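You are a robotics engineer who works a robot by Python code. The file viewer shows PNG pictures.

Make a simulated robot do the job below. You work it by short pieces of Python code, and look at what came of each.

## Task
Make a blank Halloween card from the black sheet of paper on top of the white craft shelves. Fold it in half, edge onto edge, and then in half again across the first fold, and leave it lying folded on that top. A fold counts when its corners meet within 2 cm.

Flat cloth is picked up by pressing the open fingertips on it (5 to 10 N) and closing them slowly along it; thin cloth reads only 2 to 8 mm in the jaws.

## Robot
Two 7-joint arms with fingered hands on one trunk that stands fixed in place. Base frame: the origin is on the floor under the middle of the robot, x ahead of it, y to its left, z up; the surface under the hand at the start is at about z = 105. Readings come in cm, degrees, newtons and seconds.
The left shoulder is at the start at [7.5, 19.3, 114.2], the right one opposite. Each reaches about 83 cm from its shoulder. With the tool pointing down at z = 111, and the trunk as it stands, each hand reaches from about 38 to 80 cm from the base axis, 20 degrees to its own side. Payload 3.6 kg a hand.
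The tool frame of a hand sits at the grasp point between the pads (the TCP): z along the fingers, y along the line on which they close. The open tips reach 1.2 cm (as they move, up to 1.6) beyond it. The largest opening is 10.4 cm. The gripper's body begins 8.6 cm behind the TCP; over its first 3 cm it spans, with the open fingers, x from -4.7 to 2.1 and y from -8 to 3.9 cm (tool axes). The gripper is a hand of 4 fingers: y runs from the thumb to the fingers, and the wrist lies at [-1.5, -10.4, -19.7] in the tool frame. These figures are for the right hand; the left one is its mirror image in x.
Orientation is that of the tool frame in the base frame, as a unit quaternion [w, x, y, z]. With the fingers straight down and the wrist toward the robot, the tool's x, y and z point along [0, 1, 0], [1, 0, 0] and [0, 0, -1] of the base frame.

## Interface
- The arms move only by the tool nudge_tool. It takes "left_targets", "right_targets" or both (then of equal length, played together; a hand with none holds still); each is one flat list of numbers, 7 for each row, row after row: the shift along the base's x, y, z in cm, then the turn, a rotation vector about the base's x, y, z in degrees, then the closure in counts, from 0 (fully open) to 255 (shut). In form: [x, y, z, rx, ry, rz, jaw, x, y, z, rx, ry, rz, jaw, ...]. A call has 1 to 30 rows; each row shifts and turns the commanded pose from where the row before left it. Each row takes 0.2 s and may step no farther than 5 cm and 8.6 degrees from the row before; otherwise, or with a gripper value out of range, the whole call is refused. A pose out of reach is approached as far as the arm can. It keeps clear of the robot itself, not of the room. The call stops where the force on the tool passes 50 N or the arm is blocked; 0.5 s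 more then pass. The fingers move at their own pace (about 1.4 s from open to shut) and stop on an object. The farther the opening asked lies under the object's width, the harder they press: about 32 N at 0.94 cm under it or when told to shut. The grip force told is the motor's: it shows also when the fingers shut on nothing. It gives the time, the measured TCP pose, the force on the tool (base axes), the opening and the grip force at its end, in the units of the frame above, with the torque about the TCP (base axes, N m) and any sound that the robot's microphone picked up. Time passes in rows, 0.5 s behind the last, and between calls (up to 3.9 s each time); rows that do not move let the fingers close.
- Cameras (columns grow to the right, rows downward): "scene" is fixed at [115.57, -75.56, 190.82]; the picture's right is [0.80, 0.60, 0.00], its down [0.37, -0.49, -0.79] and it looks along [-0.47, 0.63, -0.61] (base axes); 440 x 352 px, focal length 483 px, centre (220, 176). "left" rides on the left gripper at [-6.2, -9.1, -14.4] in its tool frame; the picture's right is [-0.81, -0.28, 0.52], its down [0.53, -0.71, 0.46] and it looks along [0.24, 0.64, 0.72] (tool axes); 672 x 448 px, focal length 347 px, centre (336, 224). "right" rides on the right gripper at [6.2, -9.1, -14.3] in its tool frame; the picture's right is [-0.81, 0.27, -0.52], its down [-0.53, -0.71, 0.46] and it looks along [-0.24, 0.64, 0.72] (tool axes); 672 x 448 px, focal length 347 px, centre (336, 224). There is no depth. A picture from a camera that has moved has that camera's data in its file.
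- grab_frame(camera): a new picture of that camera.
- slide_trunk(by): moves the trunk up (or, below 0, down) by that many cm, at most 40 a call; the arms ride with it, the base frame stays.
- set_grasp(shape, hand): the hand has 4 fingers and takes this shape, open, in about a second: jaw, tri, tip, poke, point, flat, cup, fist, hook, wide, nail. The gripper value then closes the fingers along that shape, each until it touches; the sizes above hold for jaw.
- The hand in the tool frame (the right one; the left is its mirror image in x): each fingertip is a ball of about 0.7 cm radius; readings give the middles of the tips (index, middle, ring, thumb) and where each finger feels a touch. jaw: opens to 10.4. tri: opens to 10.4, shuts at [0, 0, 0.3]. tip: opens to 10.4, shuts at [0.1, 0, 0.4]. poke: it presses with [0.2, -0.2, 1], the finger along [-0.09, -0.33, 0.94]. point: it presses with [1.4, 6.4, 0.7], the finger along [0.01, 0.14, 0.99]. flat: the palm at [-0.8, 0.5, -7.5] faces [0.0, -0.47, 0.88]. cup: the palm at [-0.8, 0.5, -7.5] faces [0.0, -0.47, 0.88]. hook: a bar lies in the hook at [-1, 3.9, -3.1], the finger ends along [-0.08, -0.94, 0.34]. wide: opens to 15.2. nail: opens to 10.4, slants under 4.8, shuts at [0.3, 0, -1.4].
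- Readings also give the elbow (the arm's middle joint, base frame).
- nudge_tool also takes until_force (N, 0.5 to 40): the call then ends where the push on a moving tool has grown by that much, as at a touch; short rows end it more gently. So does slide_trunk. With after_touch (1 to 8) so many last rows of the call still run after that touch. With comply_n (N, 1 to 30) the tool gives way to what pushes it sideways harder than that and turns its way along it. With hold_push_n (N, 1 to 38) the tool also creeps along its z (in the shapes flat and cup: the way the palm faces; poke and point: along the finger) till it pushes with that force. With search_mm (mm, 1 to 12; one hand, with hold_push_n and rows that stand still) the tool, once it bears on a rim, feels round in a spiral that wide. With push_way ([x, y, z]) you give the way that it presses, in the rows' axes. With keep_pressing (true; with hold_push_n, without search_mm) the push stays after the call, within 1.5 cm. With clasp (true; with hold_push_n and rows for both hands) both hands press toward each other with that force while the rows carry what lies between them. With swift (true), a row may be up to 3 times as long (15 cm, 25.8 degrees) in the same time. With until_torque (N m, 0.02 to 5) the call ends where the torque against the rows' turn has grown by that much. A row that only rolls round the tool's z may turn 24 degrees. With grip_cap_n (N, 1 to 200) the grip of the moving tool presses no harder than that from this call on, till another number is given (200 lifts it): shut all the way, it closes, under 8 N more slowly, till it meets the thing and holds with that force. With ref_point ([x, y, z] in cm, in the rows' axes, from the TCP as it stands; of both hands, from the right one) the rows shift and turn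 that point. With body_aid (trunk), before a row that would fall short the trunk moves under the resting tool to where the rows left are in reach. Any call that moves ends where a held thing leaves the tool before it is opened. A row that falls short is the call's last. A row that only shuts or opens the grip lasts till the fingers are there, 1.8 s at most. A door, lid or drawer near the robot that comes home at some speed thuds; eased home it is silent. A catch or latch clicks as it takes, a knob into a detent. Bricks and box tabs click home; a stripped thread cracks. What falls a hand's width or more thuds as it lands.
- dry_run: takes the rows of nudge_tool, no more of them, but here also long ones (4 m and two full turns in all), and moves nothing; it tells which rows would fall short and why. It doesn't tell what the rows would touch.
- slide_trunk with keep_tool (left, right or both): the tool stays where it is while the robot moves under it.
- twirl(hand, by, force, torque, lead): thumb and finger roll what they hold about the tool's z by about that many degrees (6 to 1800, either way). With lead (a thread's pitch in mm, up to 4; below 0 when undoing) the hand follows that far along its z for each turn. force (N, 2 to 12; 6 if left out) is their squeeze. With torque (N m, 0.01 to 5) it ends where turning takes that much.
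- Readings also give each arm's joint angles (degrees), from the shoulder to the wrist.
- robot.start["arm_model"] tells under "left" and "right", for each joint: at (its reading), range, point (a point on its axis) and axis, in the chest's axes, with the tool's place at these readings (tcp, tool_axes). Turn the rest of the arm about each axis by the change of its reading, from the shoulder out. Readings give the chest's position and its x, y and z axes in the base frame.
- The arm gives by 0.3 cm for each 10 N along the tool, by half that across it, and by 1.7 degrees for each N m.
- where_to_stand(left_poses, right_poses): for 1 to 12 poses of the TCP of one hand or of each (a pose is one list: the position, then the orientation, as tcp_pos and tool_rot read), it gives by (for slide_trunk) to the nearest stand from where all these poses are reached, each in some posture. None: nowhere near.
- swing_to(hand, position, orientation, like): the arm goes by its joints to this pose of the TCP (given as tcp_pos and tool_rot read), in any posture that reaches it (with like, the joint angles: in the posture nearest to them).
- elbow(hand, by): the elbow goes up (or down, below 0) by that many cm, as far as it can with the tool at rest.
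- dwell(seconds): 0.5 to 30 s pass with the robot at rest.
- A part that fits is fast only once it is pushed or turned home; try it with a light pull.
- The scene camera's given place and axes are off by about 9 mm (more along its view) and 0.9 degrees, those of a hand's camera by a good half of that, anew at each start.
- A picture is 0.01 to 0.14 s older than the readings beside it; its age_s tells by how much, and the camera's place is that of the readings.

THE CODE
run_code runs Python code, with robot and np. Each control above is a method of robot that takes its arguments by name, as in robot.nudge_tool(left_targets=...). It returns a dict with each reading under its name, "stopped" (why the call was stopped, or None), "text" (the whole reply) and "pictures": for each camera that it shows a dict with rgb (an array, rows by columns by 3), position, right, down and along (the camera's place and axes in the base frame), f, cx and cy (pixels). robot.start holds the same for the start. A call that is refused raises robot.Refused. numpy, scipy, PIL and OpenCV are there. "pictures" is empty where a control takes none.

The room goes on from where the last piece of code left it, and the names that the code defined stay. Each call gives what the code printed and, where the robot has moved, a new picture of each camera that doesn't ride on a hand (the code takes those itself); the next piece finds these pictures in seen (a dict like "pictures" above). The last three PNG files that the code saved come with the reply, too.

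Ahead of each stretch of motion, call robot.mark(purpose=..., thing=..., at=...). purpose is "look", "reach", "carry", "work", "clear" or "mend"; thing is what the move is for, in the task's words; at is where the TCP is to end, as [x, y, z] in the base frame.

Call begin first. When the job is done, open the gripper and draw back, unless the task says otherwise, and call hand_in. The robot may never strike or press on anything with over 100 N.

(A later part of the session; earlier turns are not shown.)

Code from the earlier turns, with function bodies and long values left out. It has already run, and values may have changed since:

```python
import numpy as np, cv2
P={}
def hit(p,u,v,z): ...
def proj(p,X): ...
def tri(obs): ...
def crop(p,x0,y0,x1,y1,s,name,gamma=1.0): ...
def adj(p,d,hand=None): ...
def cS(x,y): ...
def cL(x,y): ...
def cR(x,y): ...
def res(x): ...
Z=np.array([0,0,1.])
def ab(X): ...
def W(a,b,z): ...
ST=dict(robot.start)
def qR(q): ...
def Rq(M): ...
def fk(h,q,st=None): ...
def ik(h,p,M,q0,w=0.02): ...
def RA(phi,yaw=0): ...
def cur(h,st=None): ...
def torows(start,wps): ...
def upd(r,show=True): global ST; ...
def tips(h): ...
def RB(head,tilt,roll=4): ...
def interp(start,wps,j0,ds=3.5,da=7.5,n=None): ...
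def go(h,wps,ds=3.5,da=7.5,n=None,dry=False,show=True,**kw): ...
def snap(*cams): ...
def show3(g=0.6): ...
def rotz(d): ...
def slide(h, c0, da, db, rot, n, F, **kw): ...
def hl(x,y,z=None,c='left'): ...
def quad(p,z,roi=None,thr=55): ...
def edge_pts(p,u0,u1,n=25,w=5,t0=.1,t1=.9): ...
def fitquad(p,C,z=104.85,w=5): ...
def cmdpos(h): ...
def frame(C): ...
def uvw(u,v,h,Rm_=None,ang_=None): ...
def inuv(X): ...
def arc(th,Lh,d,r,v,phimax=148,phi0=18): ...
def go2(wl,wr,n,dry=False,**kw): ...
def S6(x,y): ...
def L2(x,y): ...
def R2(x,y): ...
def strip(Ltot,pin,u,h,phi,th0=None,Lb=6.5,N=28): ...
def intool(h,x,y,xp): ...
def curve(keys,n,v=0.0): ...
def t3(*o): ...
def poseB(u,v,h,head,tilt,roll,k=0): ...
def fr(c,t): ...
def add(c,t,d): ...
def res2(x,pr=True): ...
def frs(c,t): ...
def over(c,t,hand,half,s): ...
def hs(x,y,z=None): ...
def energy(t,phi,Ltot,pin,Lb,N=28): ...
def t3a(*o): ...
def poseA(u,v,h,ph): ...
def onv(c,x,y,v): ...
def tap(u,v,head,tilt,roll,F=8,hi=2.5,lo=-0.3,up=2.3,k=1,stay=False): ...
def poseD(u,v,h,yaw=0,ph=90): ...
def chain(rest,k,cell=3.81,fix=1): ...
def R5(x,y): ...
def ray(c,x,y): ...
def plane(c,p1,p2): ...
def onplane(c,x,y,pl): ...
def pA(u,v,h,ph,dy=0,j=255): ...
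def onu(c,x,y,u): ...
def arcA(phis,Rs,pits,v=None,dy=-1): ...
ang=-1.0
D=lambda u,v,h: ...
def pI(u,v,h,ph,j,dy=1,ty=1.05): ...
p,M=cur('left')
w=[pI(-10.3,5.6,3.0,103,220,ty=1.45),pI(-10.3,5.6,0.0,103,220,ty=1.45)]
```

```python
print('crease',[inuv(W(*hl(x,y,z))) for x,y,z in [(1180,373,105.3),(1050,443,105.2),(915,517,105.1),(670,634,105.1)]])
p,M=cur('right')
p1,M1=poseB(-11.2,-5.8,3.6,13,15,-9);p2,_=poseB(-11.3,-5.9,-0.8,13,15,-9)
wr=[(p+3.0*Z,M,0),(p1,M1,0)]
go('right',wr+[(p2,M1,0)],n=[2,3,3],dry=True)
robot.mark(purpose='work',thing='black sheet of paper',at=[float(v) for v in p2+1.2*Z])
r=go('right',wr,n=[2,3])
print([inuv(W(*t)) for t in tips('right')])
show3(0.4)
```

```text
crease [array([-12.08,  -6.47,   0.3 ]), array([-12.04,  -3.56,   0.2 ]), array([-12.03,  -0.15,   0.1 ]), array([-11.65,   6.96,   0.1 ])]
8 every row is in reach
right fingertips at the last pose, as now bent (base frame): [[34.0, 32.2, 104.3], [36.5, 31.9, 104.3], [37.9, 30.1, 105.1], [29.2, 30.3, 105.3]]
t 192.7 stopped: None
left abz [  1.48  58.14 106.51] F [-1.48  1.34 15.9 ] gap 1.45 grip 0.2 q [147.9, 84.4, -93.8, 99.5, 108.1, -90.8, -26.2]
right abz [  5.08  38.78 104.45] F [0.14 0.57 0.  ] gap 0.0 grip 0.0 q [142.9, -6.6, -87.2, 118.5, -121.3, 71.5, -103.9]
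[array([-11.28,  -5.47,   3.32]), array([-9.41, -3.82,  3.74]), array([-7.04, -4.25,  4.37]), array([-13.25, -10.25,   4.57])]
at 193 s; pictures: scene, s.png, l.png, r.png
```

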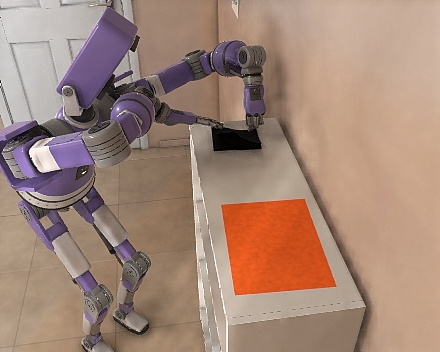

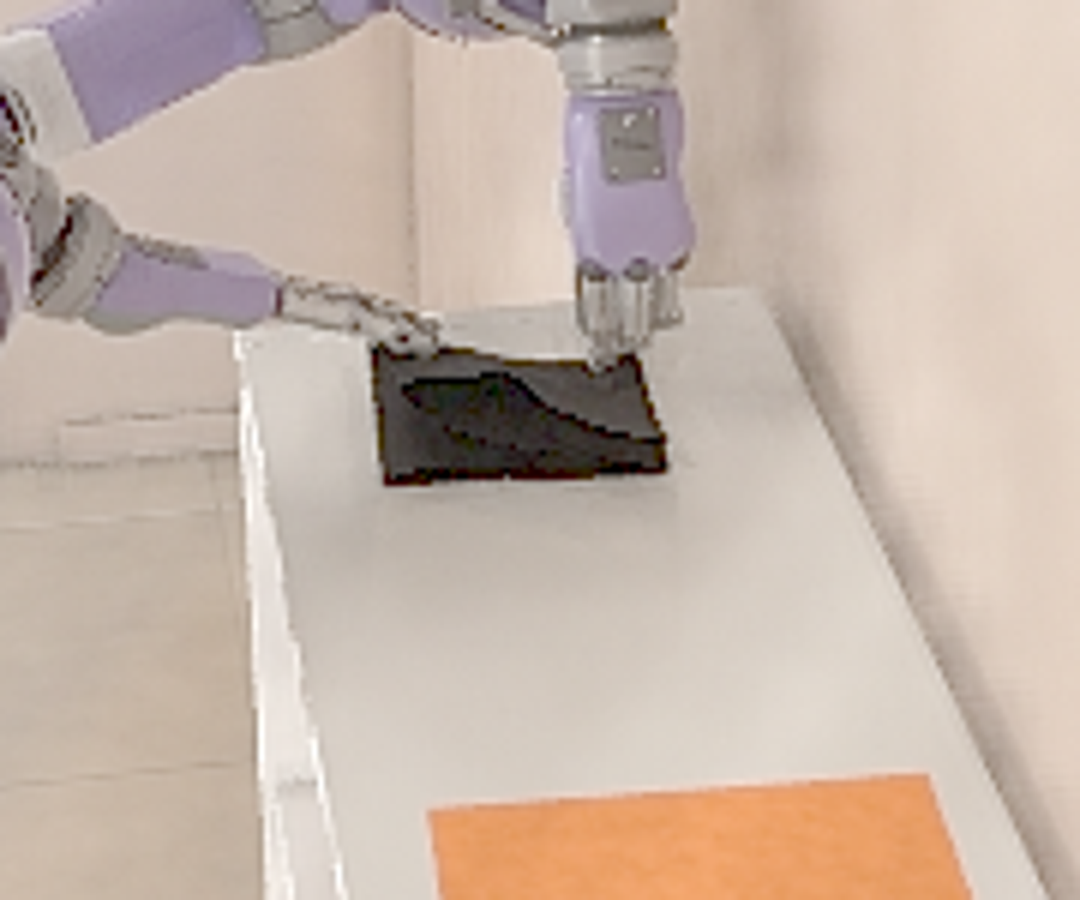

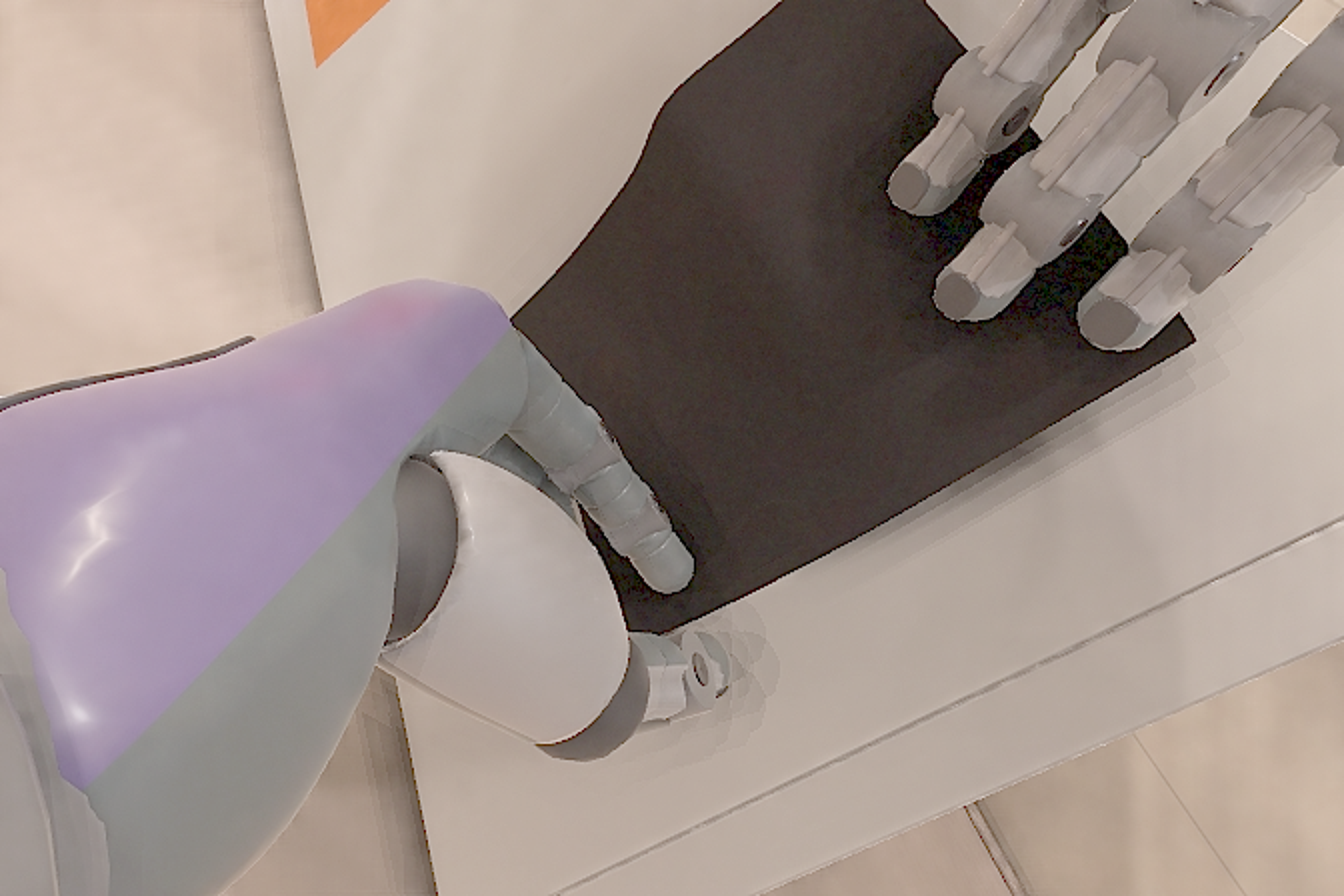

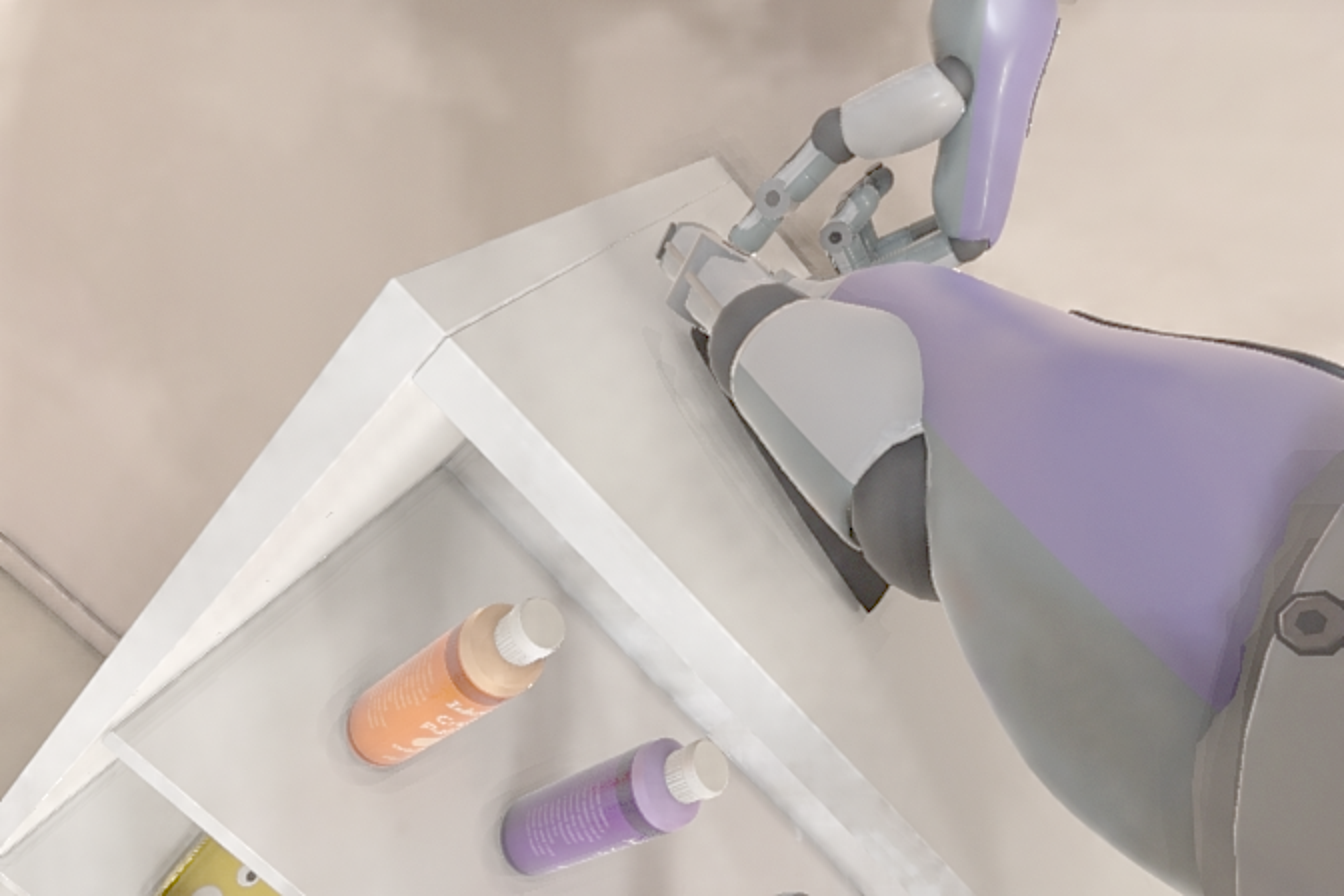

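```python
print('nose near',t3(L2(1196,341),R2(692,330)),t3(L2(1196,341),S6(371,347)))
print('base near',t3(S6(385,484),R2(868,613)))
print('kink outer',t3(S6(503,375),L2(664,108)))
crop(P['scene'],200,115,275,160,16,'s0.png',0.3)
p1,M1=poseB(-11.0,-5.9,2.0,13,15,-9);p2,_=poseB(-11.1,-6.0,-1.0,13,15,-9)
r=go('right',[(p1,M1,0),(p2,M1,0)],n=[2,9],until_force=9)
r=upd(robot.nudge_tool(right_targets=[0,0,0,0,0,0,0]*4,hold_push_n=15,push_way=[0,0,-1]))
print([inuv(W(*t)) for t in tips('right')])
snap('scene','left','right')
crop(P['scene'],200,115,275,160,16,'s.png',0.3);crop(P['left'],0,0,672,448,2,'l.png',0.4)
```

```text
nose near (array([-11.97,  -6.58,   1.66]), [array([-0.2, -0.3]), array([-0.2, -0.1])]) (array([-11.95,  -6.67,   1.51]), [array([ 1. , -0.4]), array([0.1, 0. ])])
base near (array([-0.95, -7.29,  0.06]), [array([ 0.1, -0.2]), array([-0.3,  0.8])])
kink outer (array([-1.84, -0.67,  5.59]), [array([ 1.2, -0.2]), array([ 6.8, -3.8])])
t 195.6 stopped: None
left abz [  1.47  58.19 106.66] F [-4.1   2.26 18.6 ] gap 1.23 grip 0.0 q [148.0, 84.5, -93.7, 99.5, 108.1, -90.9, -26.2]
right abz [  4.94  38.32 100.79] F [ 0.64 -1.34  9.2 ] gap 0.0 grip 0.1 q [138.9, -7.3, -92.7, 122.3, -131.0, 72.0, -97.3]
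t 196.9 stopped: None
left abz [  1.45  58.19 106.63] F [-3.46  0.78 19.3 ] gap 1.46 grip 0.1 q [147.9, 84.5, -93.7, 99.5, 108.1, -90.9, -26.3]
right abz [  5.01  38.62 100.8 ] F [-0.99  2.69 15.3 ] gap 0.0 grip 0.1 q [138.6, -7.3, -92.9, 122.6, -132.4, 72.0, -96.5]
[array([-11.4 ,  -5.61,   0.72]), array([-9.24, -4.15,  0.83]), array([-7.01, -4.73,  1.15]), array([-13.19, -10.67,   1.21])]
at 197 s; pictures: scene, s0.png, s.png, l.png
```

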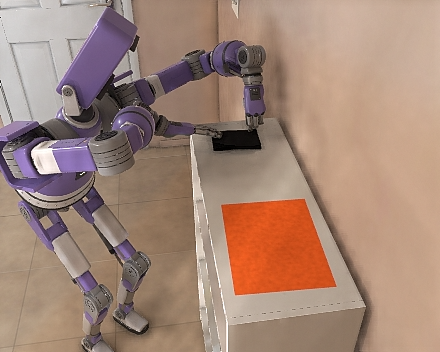

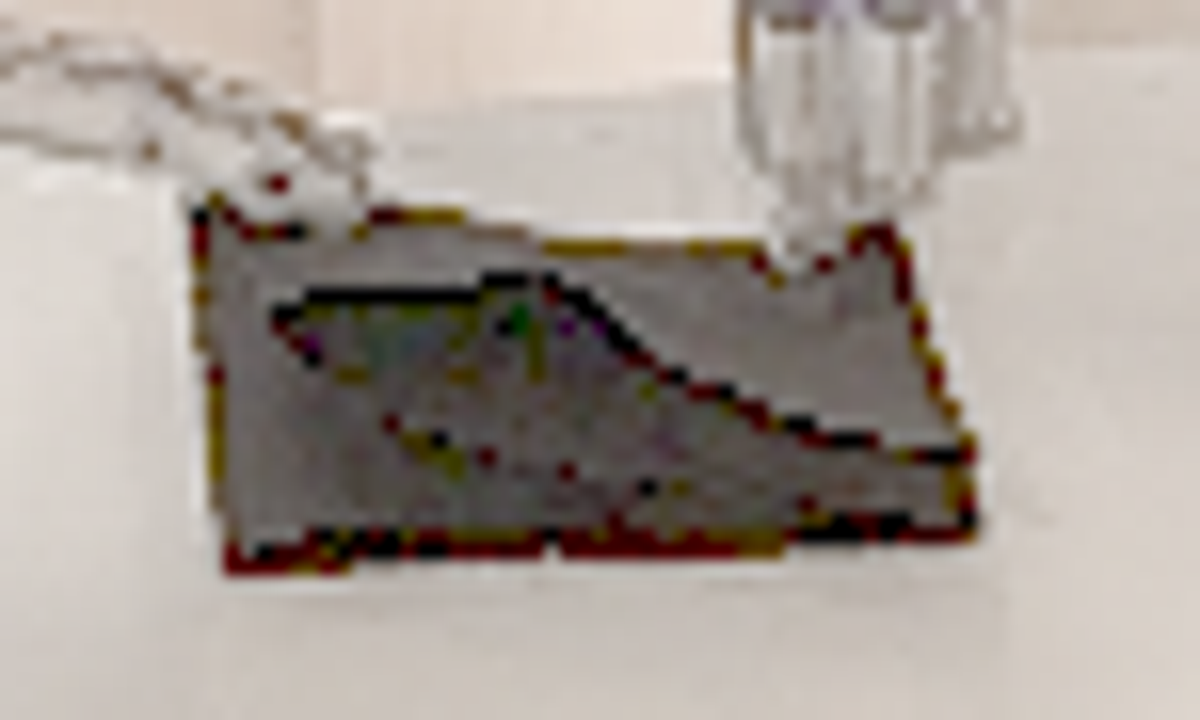

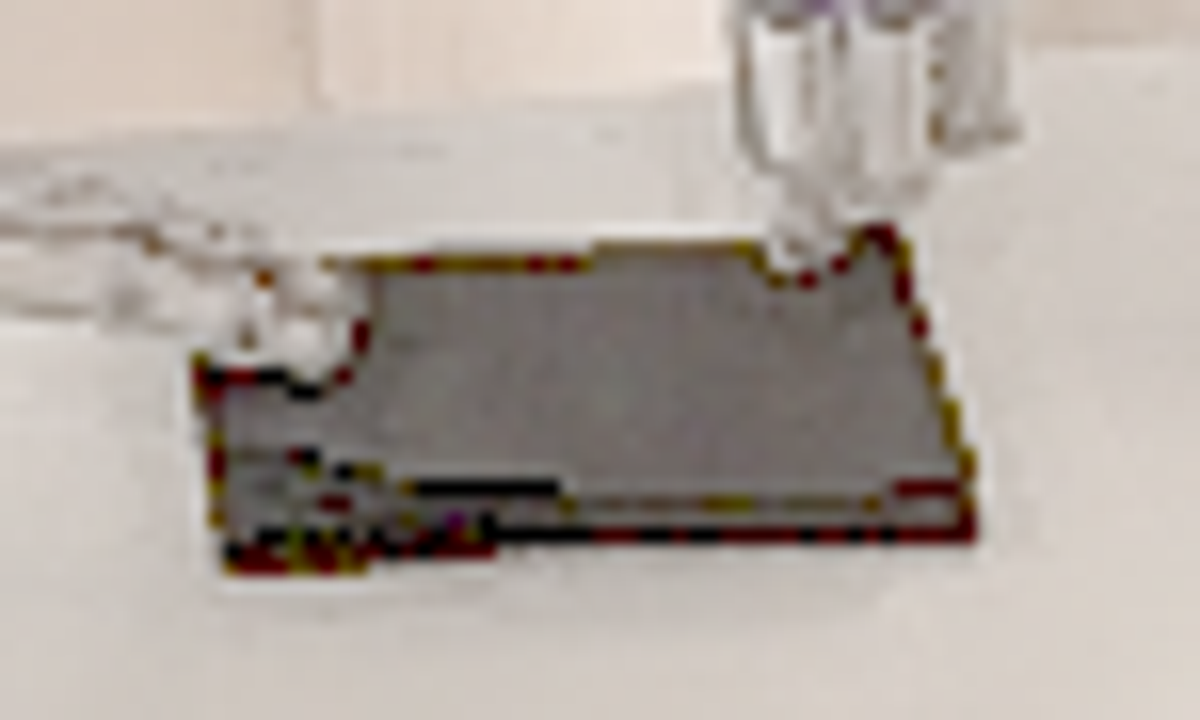

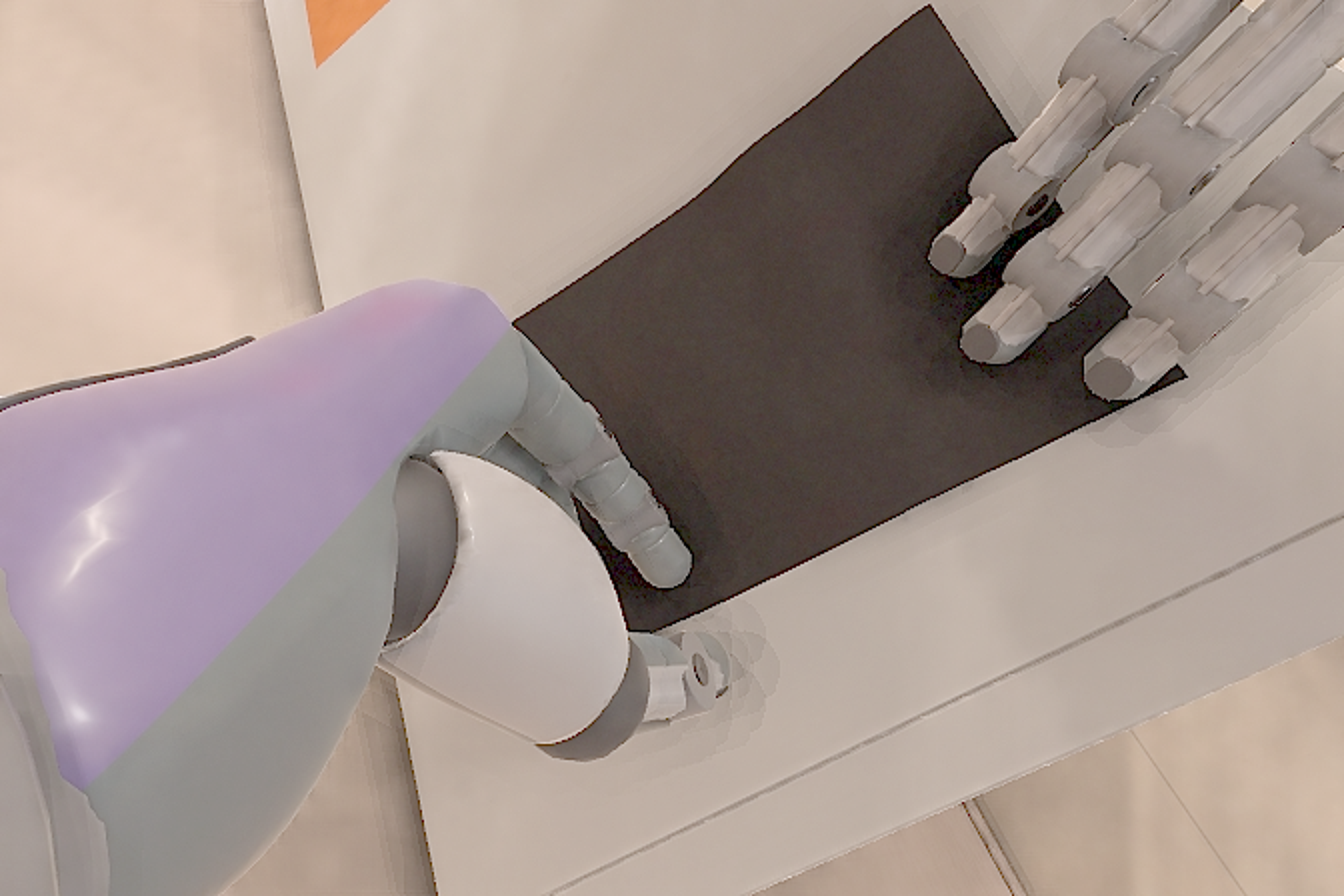

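```python
pl_,Ml=cur('left');pr_,Mr=cur('right')
wl=[(pl_+2.5*Z,Ml,220),(pl_+9*Z+D(-1,0,0),Ml,180)]
wr=[(pr_+2.5*Z,Mr,0),(pr_+D(-0.5,-3,6.5),Mr,0)]
go2(wl,wr,([3,3],[3,3]),dry=True)
robot.mark(purpose='clear',thing='black sheet of paper',at=[float(v) for v in wl[-1][0]])
r=go2(wl,wr,([3,3],[3,3]))
print([inuv(W(*t)) for t in tips('right')],[inuv(W(*t)) for t in tips('left')])
snap('scene','left','right')
crop(P['scene'],200,110,275,160,16,'s.png',0.3);crop(P['left'],0,0,672,448,2,'l.png',0.4);crop(P['right'],0,0,672,448,2,'r.png',0.4)
```

```text
6 every row is in reach
left fingertips at the last pose, as now bent (base frame): [[42.3, 39.9, 114.0], [42.5, 41.0, 119.4], [43.5, 42.2, 120.3], [40.3, 41.9, 114.8]]
right fingertips at the last pose, as now bent (base frame): [[31.4, 30.3, 110.9], [34.0, 29.8, 111.0], [35.2, 27.8, 111.4], [26.5, 28.2, 111.6]]
t 199.7 stopped: None
left abz [  0.4   58.14 114.73] F [ 0.07  0.07 -0.2 ] gap 2.8 grip 0.1 q [153.5, 78.1, -86.8, 90.3, 110.2, -104.3, -24.7]
right abz [  4.26  35.11 106.38] F [-0.57 -0.71 -0.1 ] gap 9.59 grip 0.1 q [142.5, -6.0, -81.0, 124.9, -119.1, 78.8, -101.2]
[array([-11.97,  -9.07,   5.64]), array([-10.09,  -7.6 ,   5.81]), array([-7.81, -8.01,  6.25]), array([-13.97, -13.93,   6.55])] [array([-10.47,   5.71,   8.9 ]), array([-11.81,   6.53,  14.36]), array([-12.01,   8.21,  15.27]), array([-14.82,   5.6 ,   9.96])]
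at 200 s; pictures: scene, s.png, l.png, r.png
```

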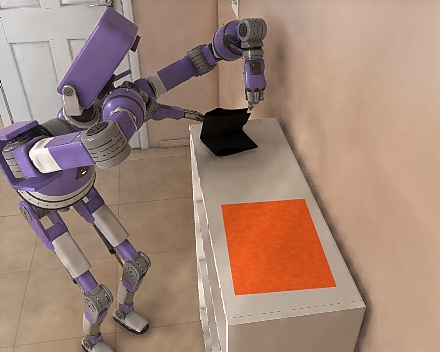

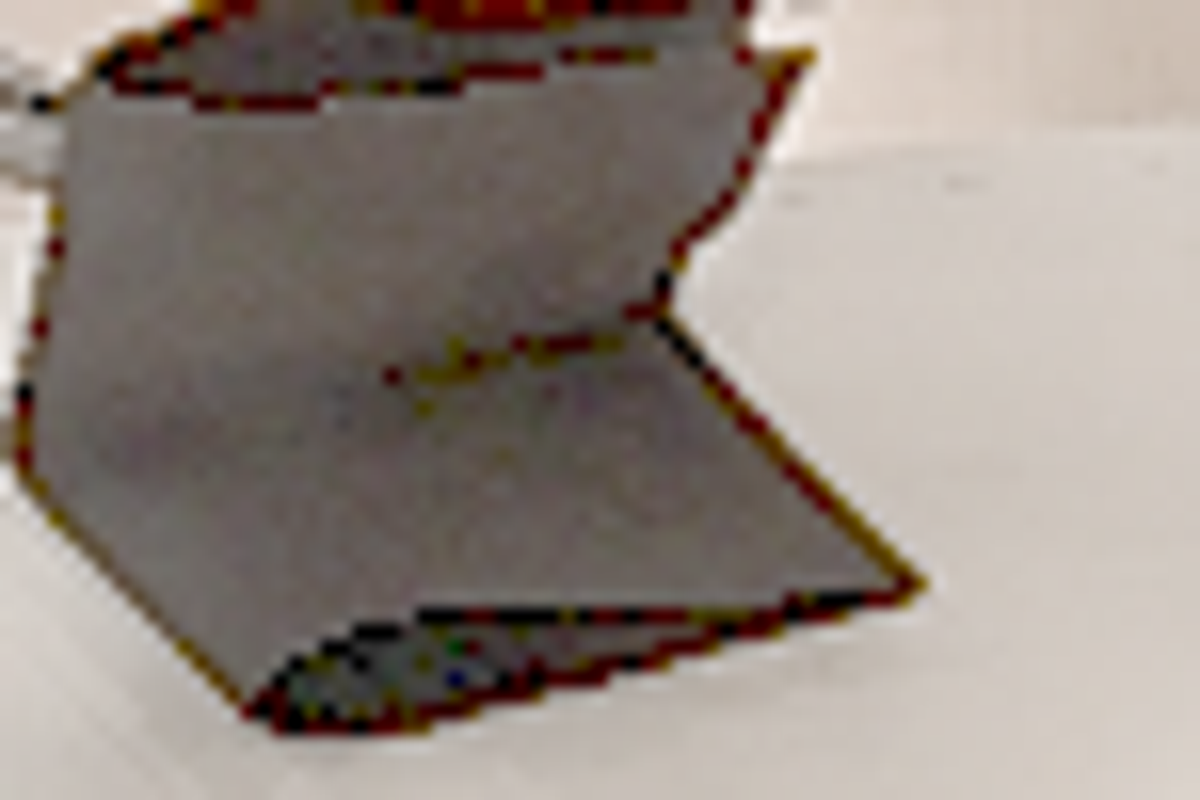

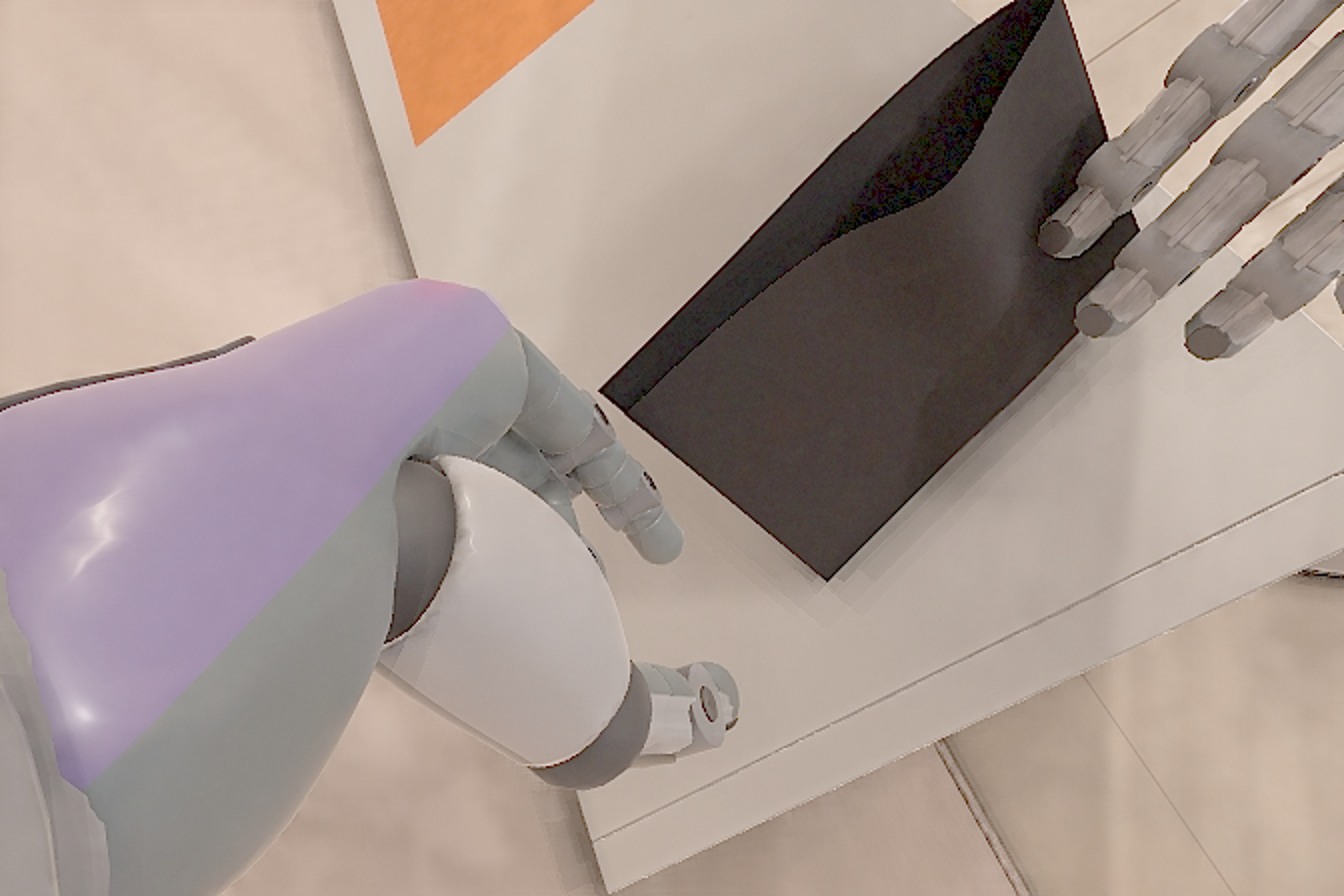

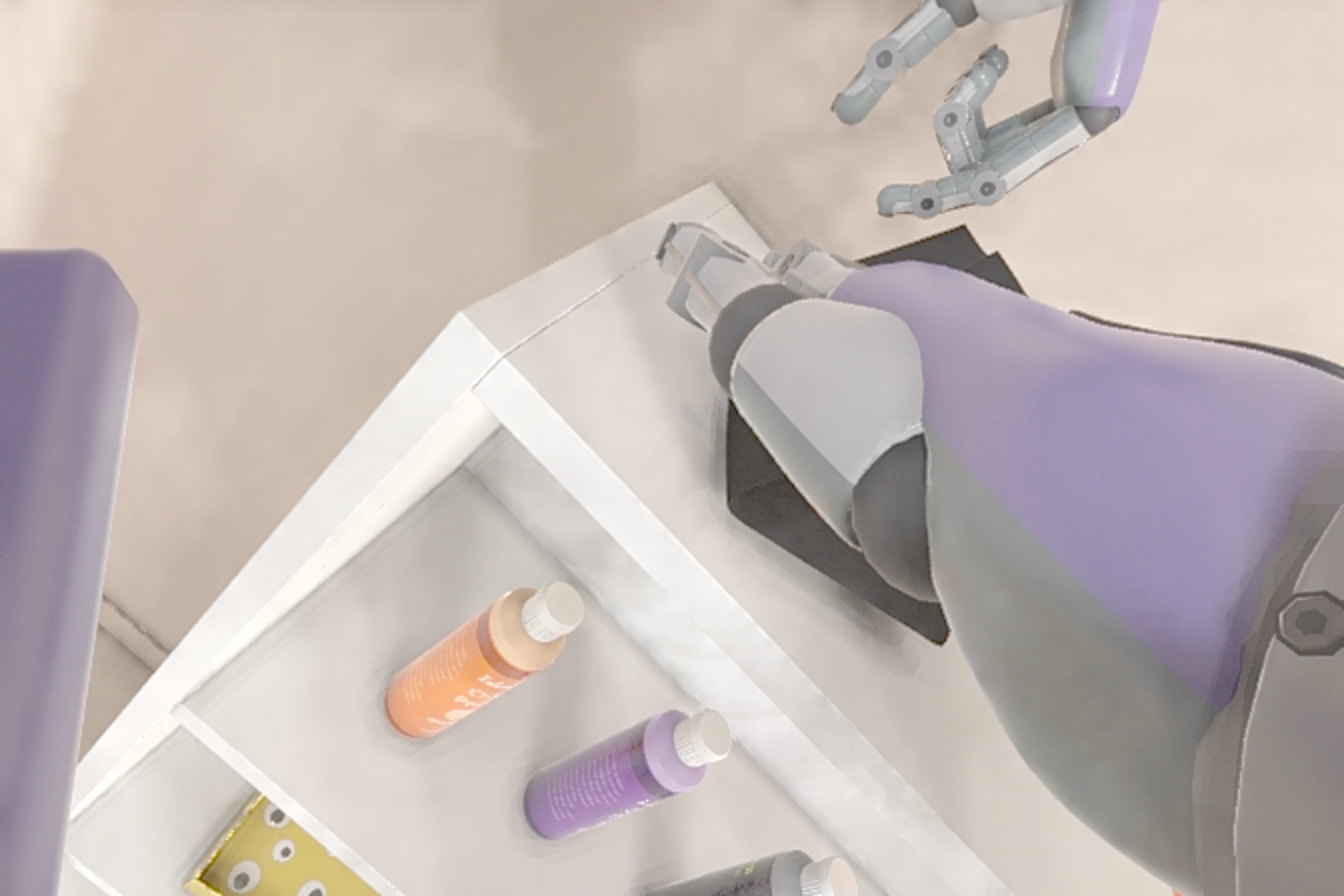

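```python
show3(0.35)
crop(P['scene'],190,100,270,165,14,'s.png',0.3)
S14=lambda x,y:(P['scene'],190+x/14,100+y/14)
S16=lambda x,y:(P['scene'],200+x/16,110+y/16)
print('flap far inner',t3a(L2(598,391),R2(999,252),S16(815,52)))
print('flap far outer',t3a(L2(628,411),R2(966,225)))
print('crease far',t3a(L2(828,581),S16(660,315)))
print('crease near',t3a(R2(728,502),S16(20,470)))
print('base near right',t3a(R2(946,645),S16(245,712)))
print('base far right',ab(hit(*S16(928,585),105.1)))
print(tips('right'),tips('left'))
crop(P['left'],280,0,600,300,4,'l.png',0.28)
```

```text
flap far inner (array([  7.2 ,  57.44, 115.26]), [array([ 0.4, -9. ]), array([-7.4,  3.1]), array([ 0.8, -1.7])])
flap far outer (array([  5.37,  57.02, 115.54]), [array([0.1, 0.2]), array([0.2, 0.1])])
crease far (array([  1.12,  55.84, 105.12]), [array([ 4.3, -1.8]), array([ 1. , -0.2])])
crease near (array([  5.23,  41.7 , 105.46]), [array([-0.6,  1.6]), array([ 0.1, -0.3])])
base near right (array([ 15.97,  44.71, 106.59]), [array([-0.3,  0.9]), array([ 0.1, -0.2])])
base far right [ 11.79  58.86 105.1 ]
[[  0.66  43.36 110.64]
 [  2.56  44.8  110.81]
 [  4.83  44.35 111.25]
 [ -1.42  38.54 111.55]] [[  2.41  58.11 113.9 ]
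 [  1.09  58.95 119.36]
 [  0.92  60.64 120.27]
 [ -1.93  58.08 114.96]]
at 200 s; pictures: r.png, s.png, l.png
```

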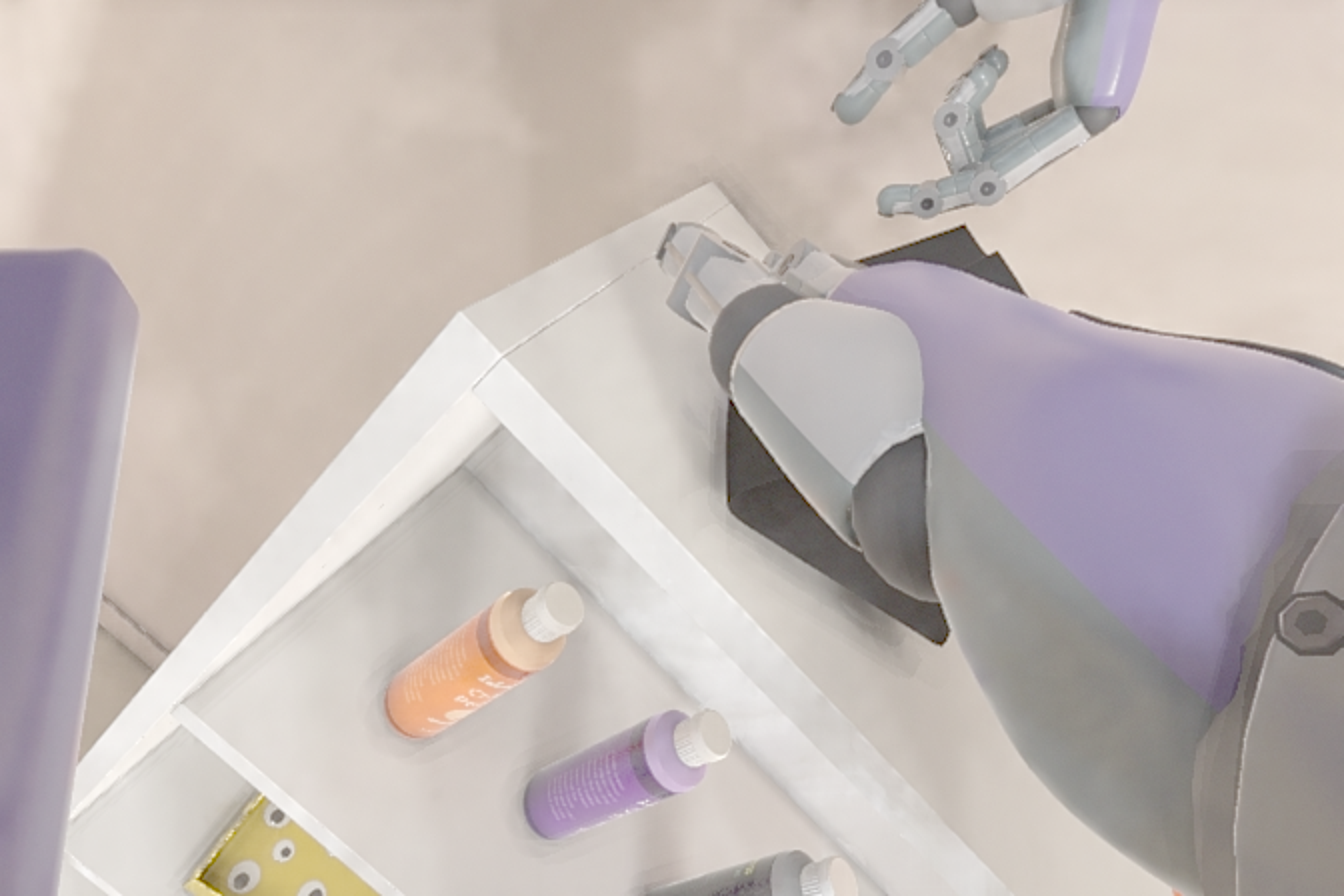

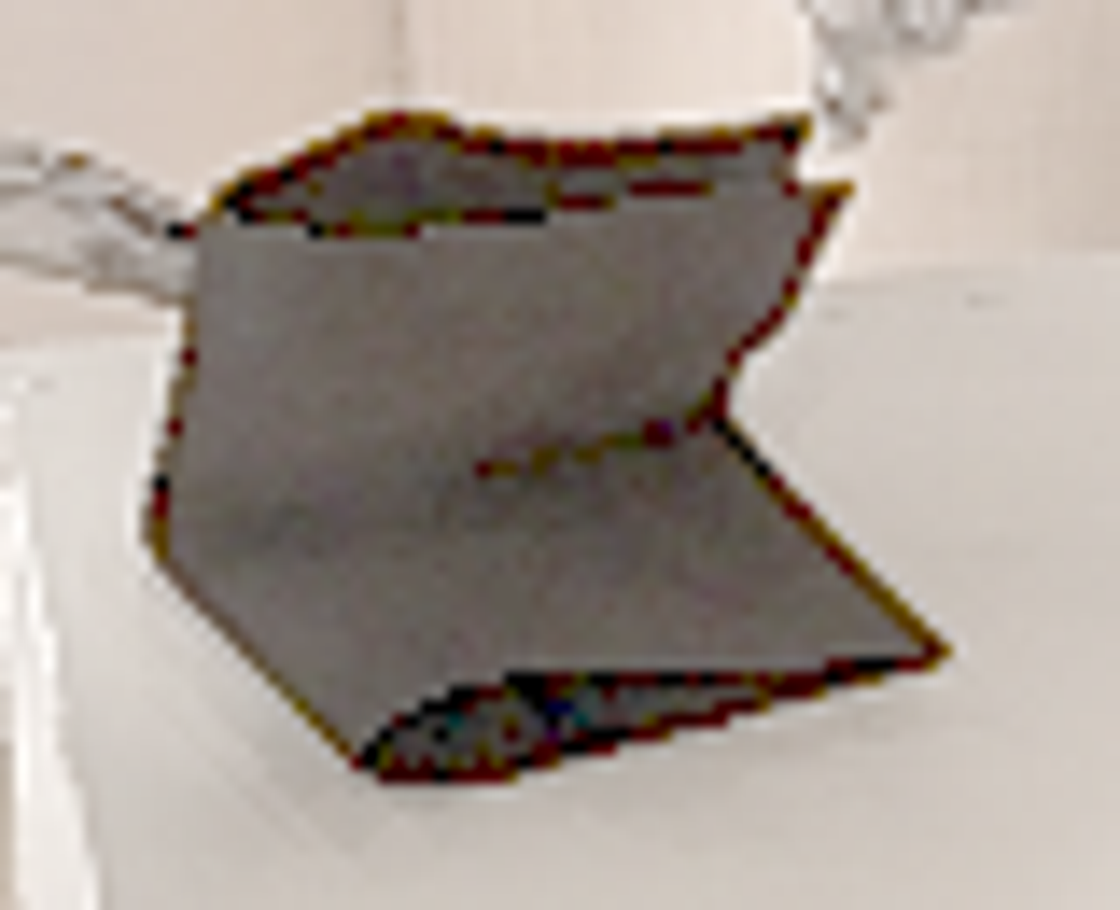

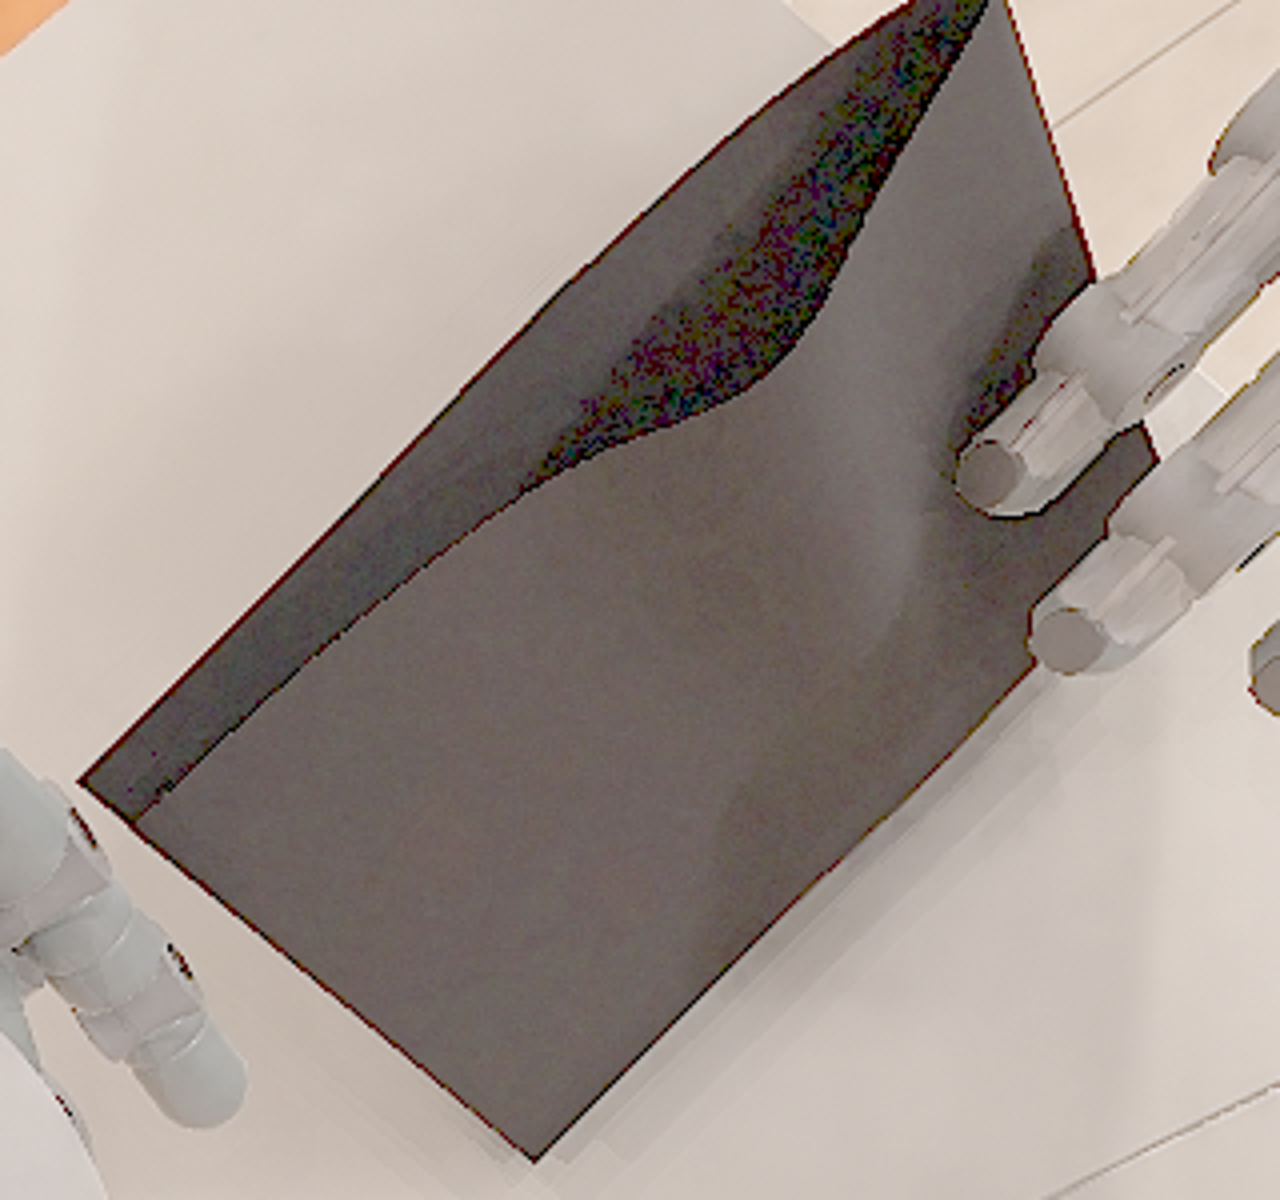

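```python
Rm=np.array([13.95,51.7]);ang=16.3
print([inuv(W(*t)) for t in tips('right')])
FTn=np.array(ST['right_fingertips'])
def pB(u,v,h,head,tilt,roll,k,F=None):
    F=FTn if F is None else F
    M=RB(head+ang,tilt,roll);return (uvw(u,v,h)-M@F[k],M,0)
wr=[pB(-9.85,-4.5,5.8,-1,15,-9,2),pB(-8.6,-4.6,5.05,2,15,-9,2),pB(-7.65,-4.7,4.2,5,15,-9,2),pB(-6.9,-4.8,3.15,8,15,-9,2),pB(-6.55,-4.8,2.4,8,15,-9,2)]
print([inuv(wr[-1][0]+wr[-1][1]@f) for f in FTn])
go('right',wr,n=[1,2,2,2,1],dry=True)
robot.mark(purpose='mend',thing='black sheet of paper',at=[float(v) for v in wr[-1][0]-1.5*Z])
r=go('right',wr,n=[1,2,2,2,1])
print([inuv(W(*t)) for t in tips('right')])
show3(0.35)
```

```text
[array([-15.1 ,  -4.28,   5.64]), array([-12.87,  -3.43,   5.81]), array([-10.82,  -4.5 ,   6.25]), array([-18.45,  -8.32,   6.55])]
[array([-10.78,  -5.49,   1.79]), array([-8.78, -4.19,  1.97]), array([-6.55, -4.8 ,  2.4 ]), array([-13.19, -10.16,   2.69])]
8 every row is in reach
right fingertips at the last pose, as now bent (base frame): [[34.7, 27.0, 106.9], [37.0, 27.3, 107.0], [38.8, 25.6, 107.5], [30.3, 24.1, 107.8]]
t 201.8 stopped: None
left abz [  0.39  58.16 114.7 ] F [-0.78 -0.07  0.2 ] gap 2.8 grip 0.0 q [153.5, 78.1, -86.8, 90.3, 110.2, -104.3, -24.8]
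right abz [ 10.68  36.3  102.53] F [-0.    0.14  0.9 ] gap 9.59 grip 0.0 q [134.6, 10.2, -88.8, 128.6, -124.2, 60.4, -119.9]
[array([-10.45,  -5.39,   1.82]), array([-8.4 , -4.07,  1.95]), array([-6.22, -4.71,  2.42]), array([-12.88, -10.05,   2.71])]
at 202 s; pictures: scene, s.png, l.png, r.png
```

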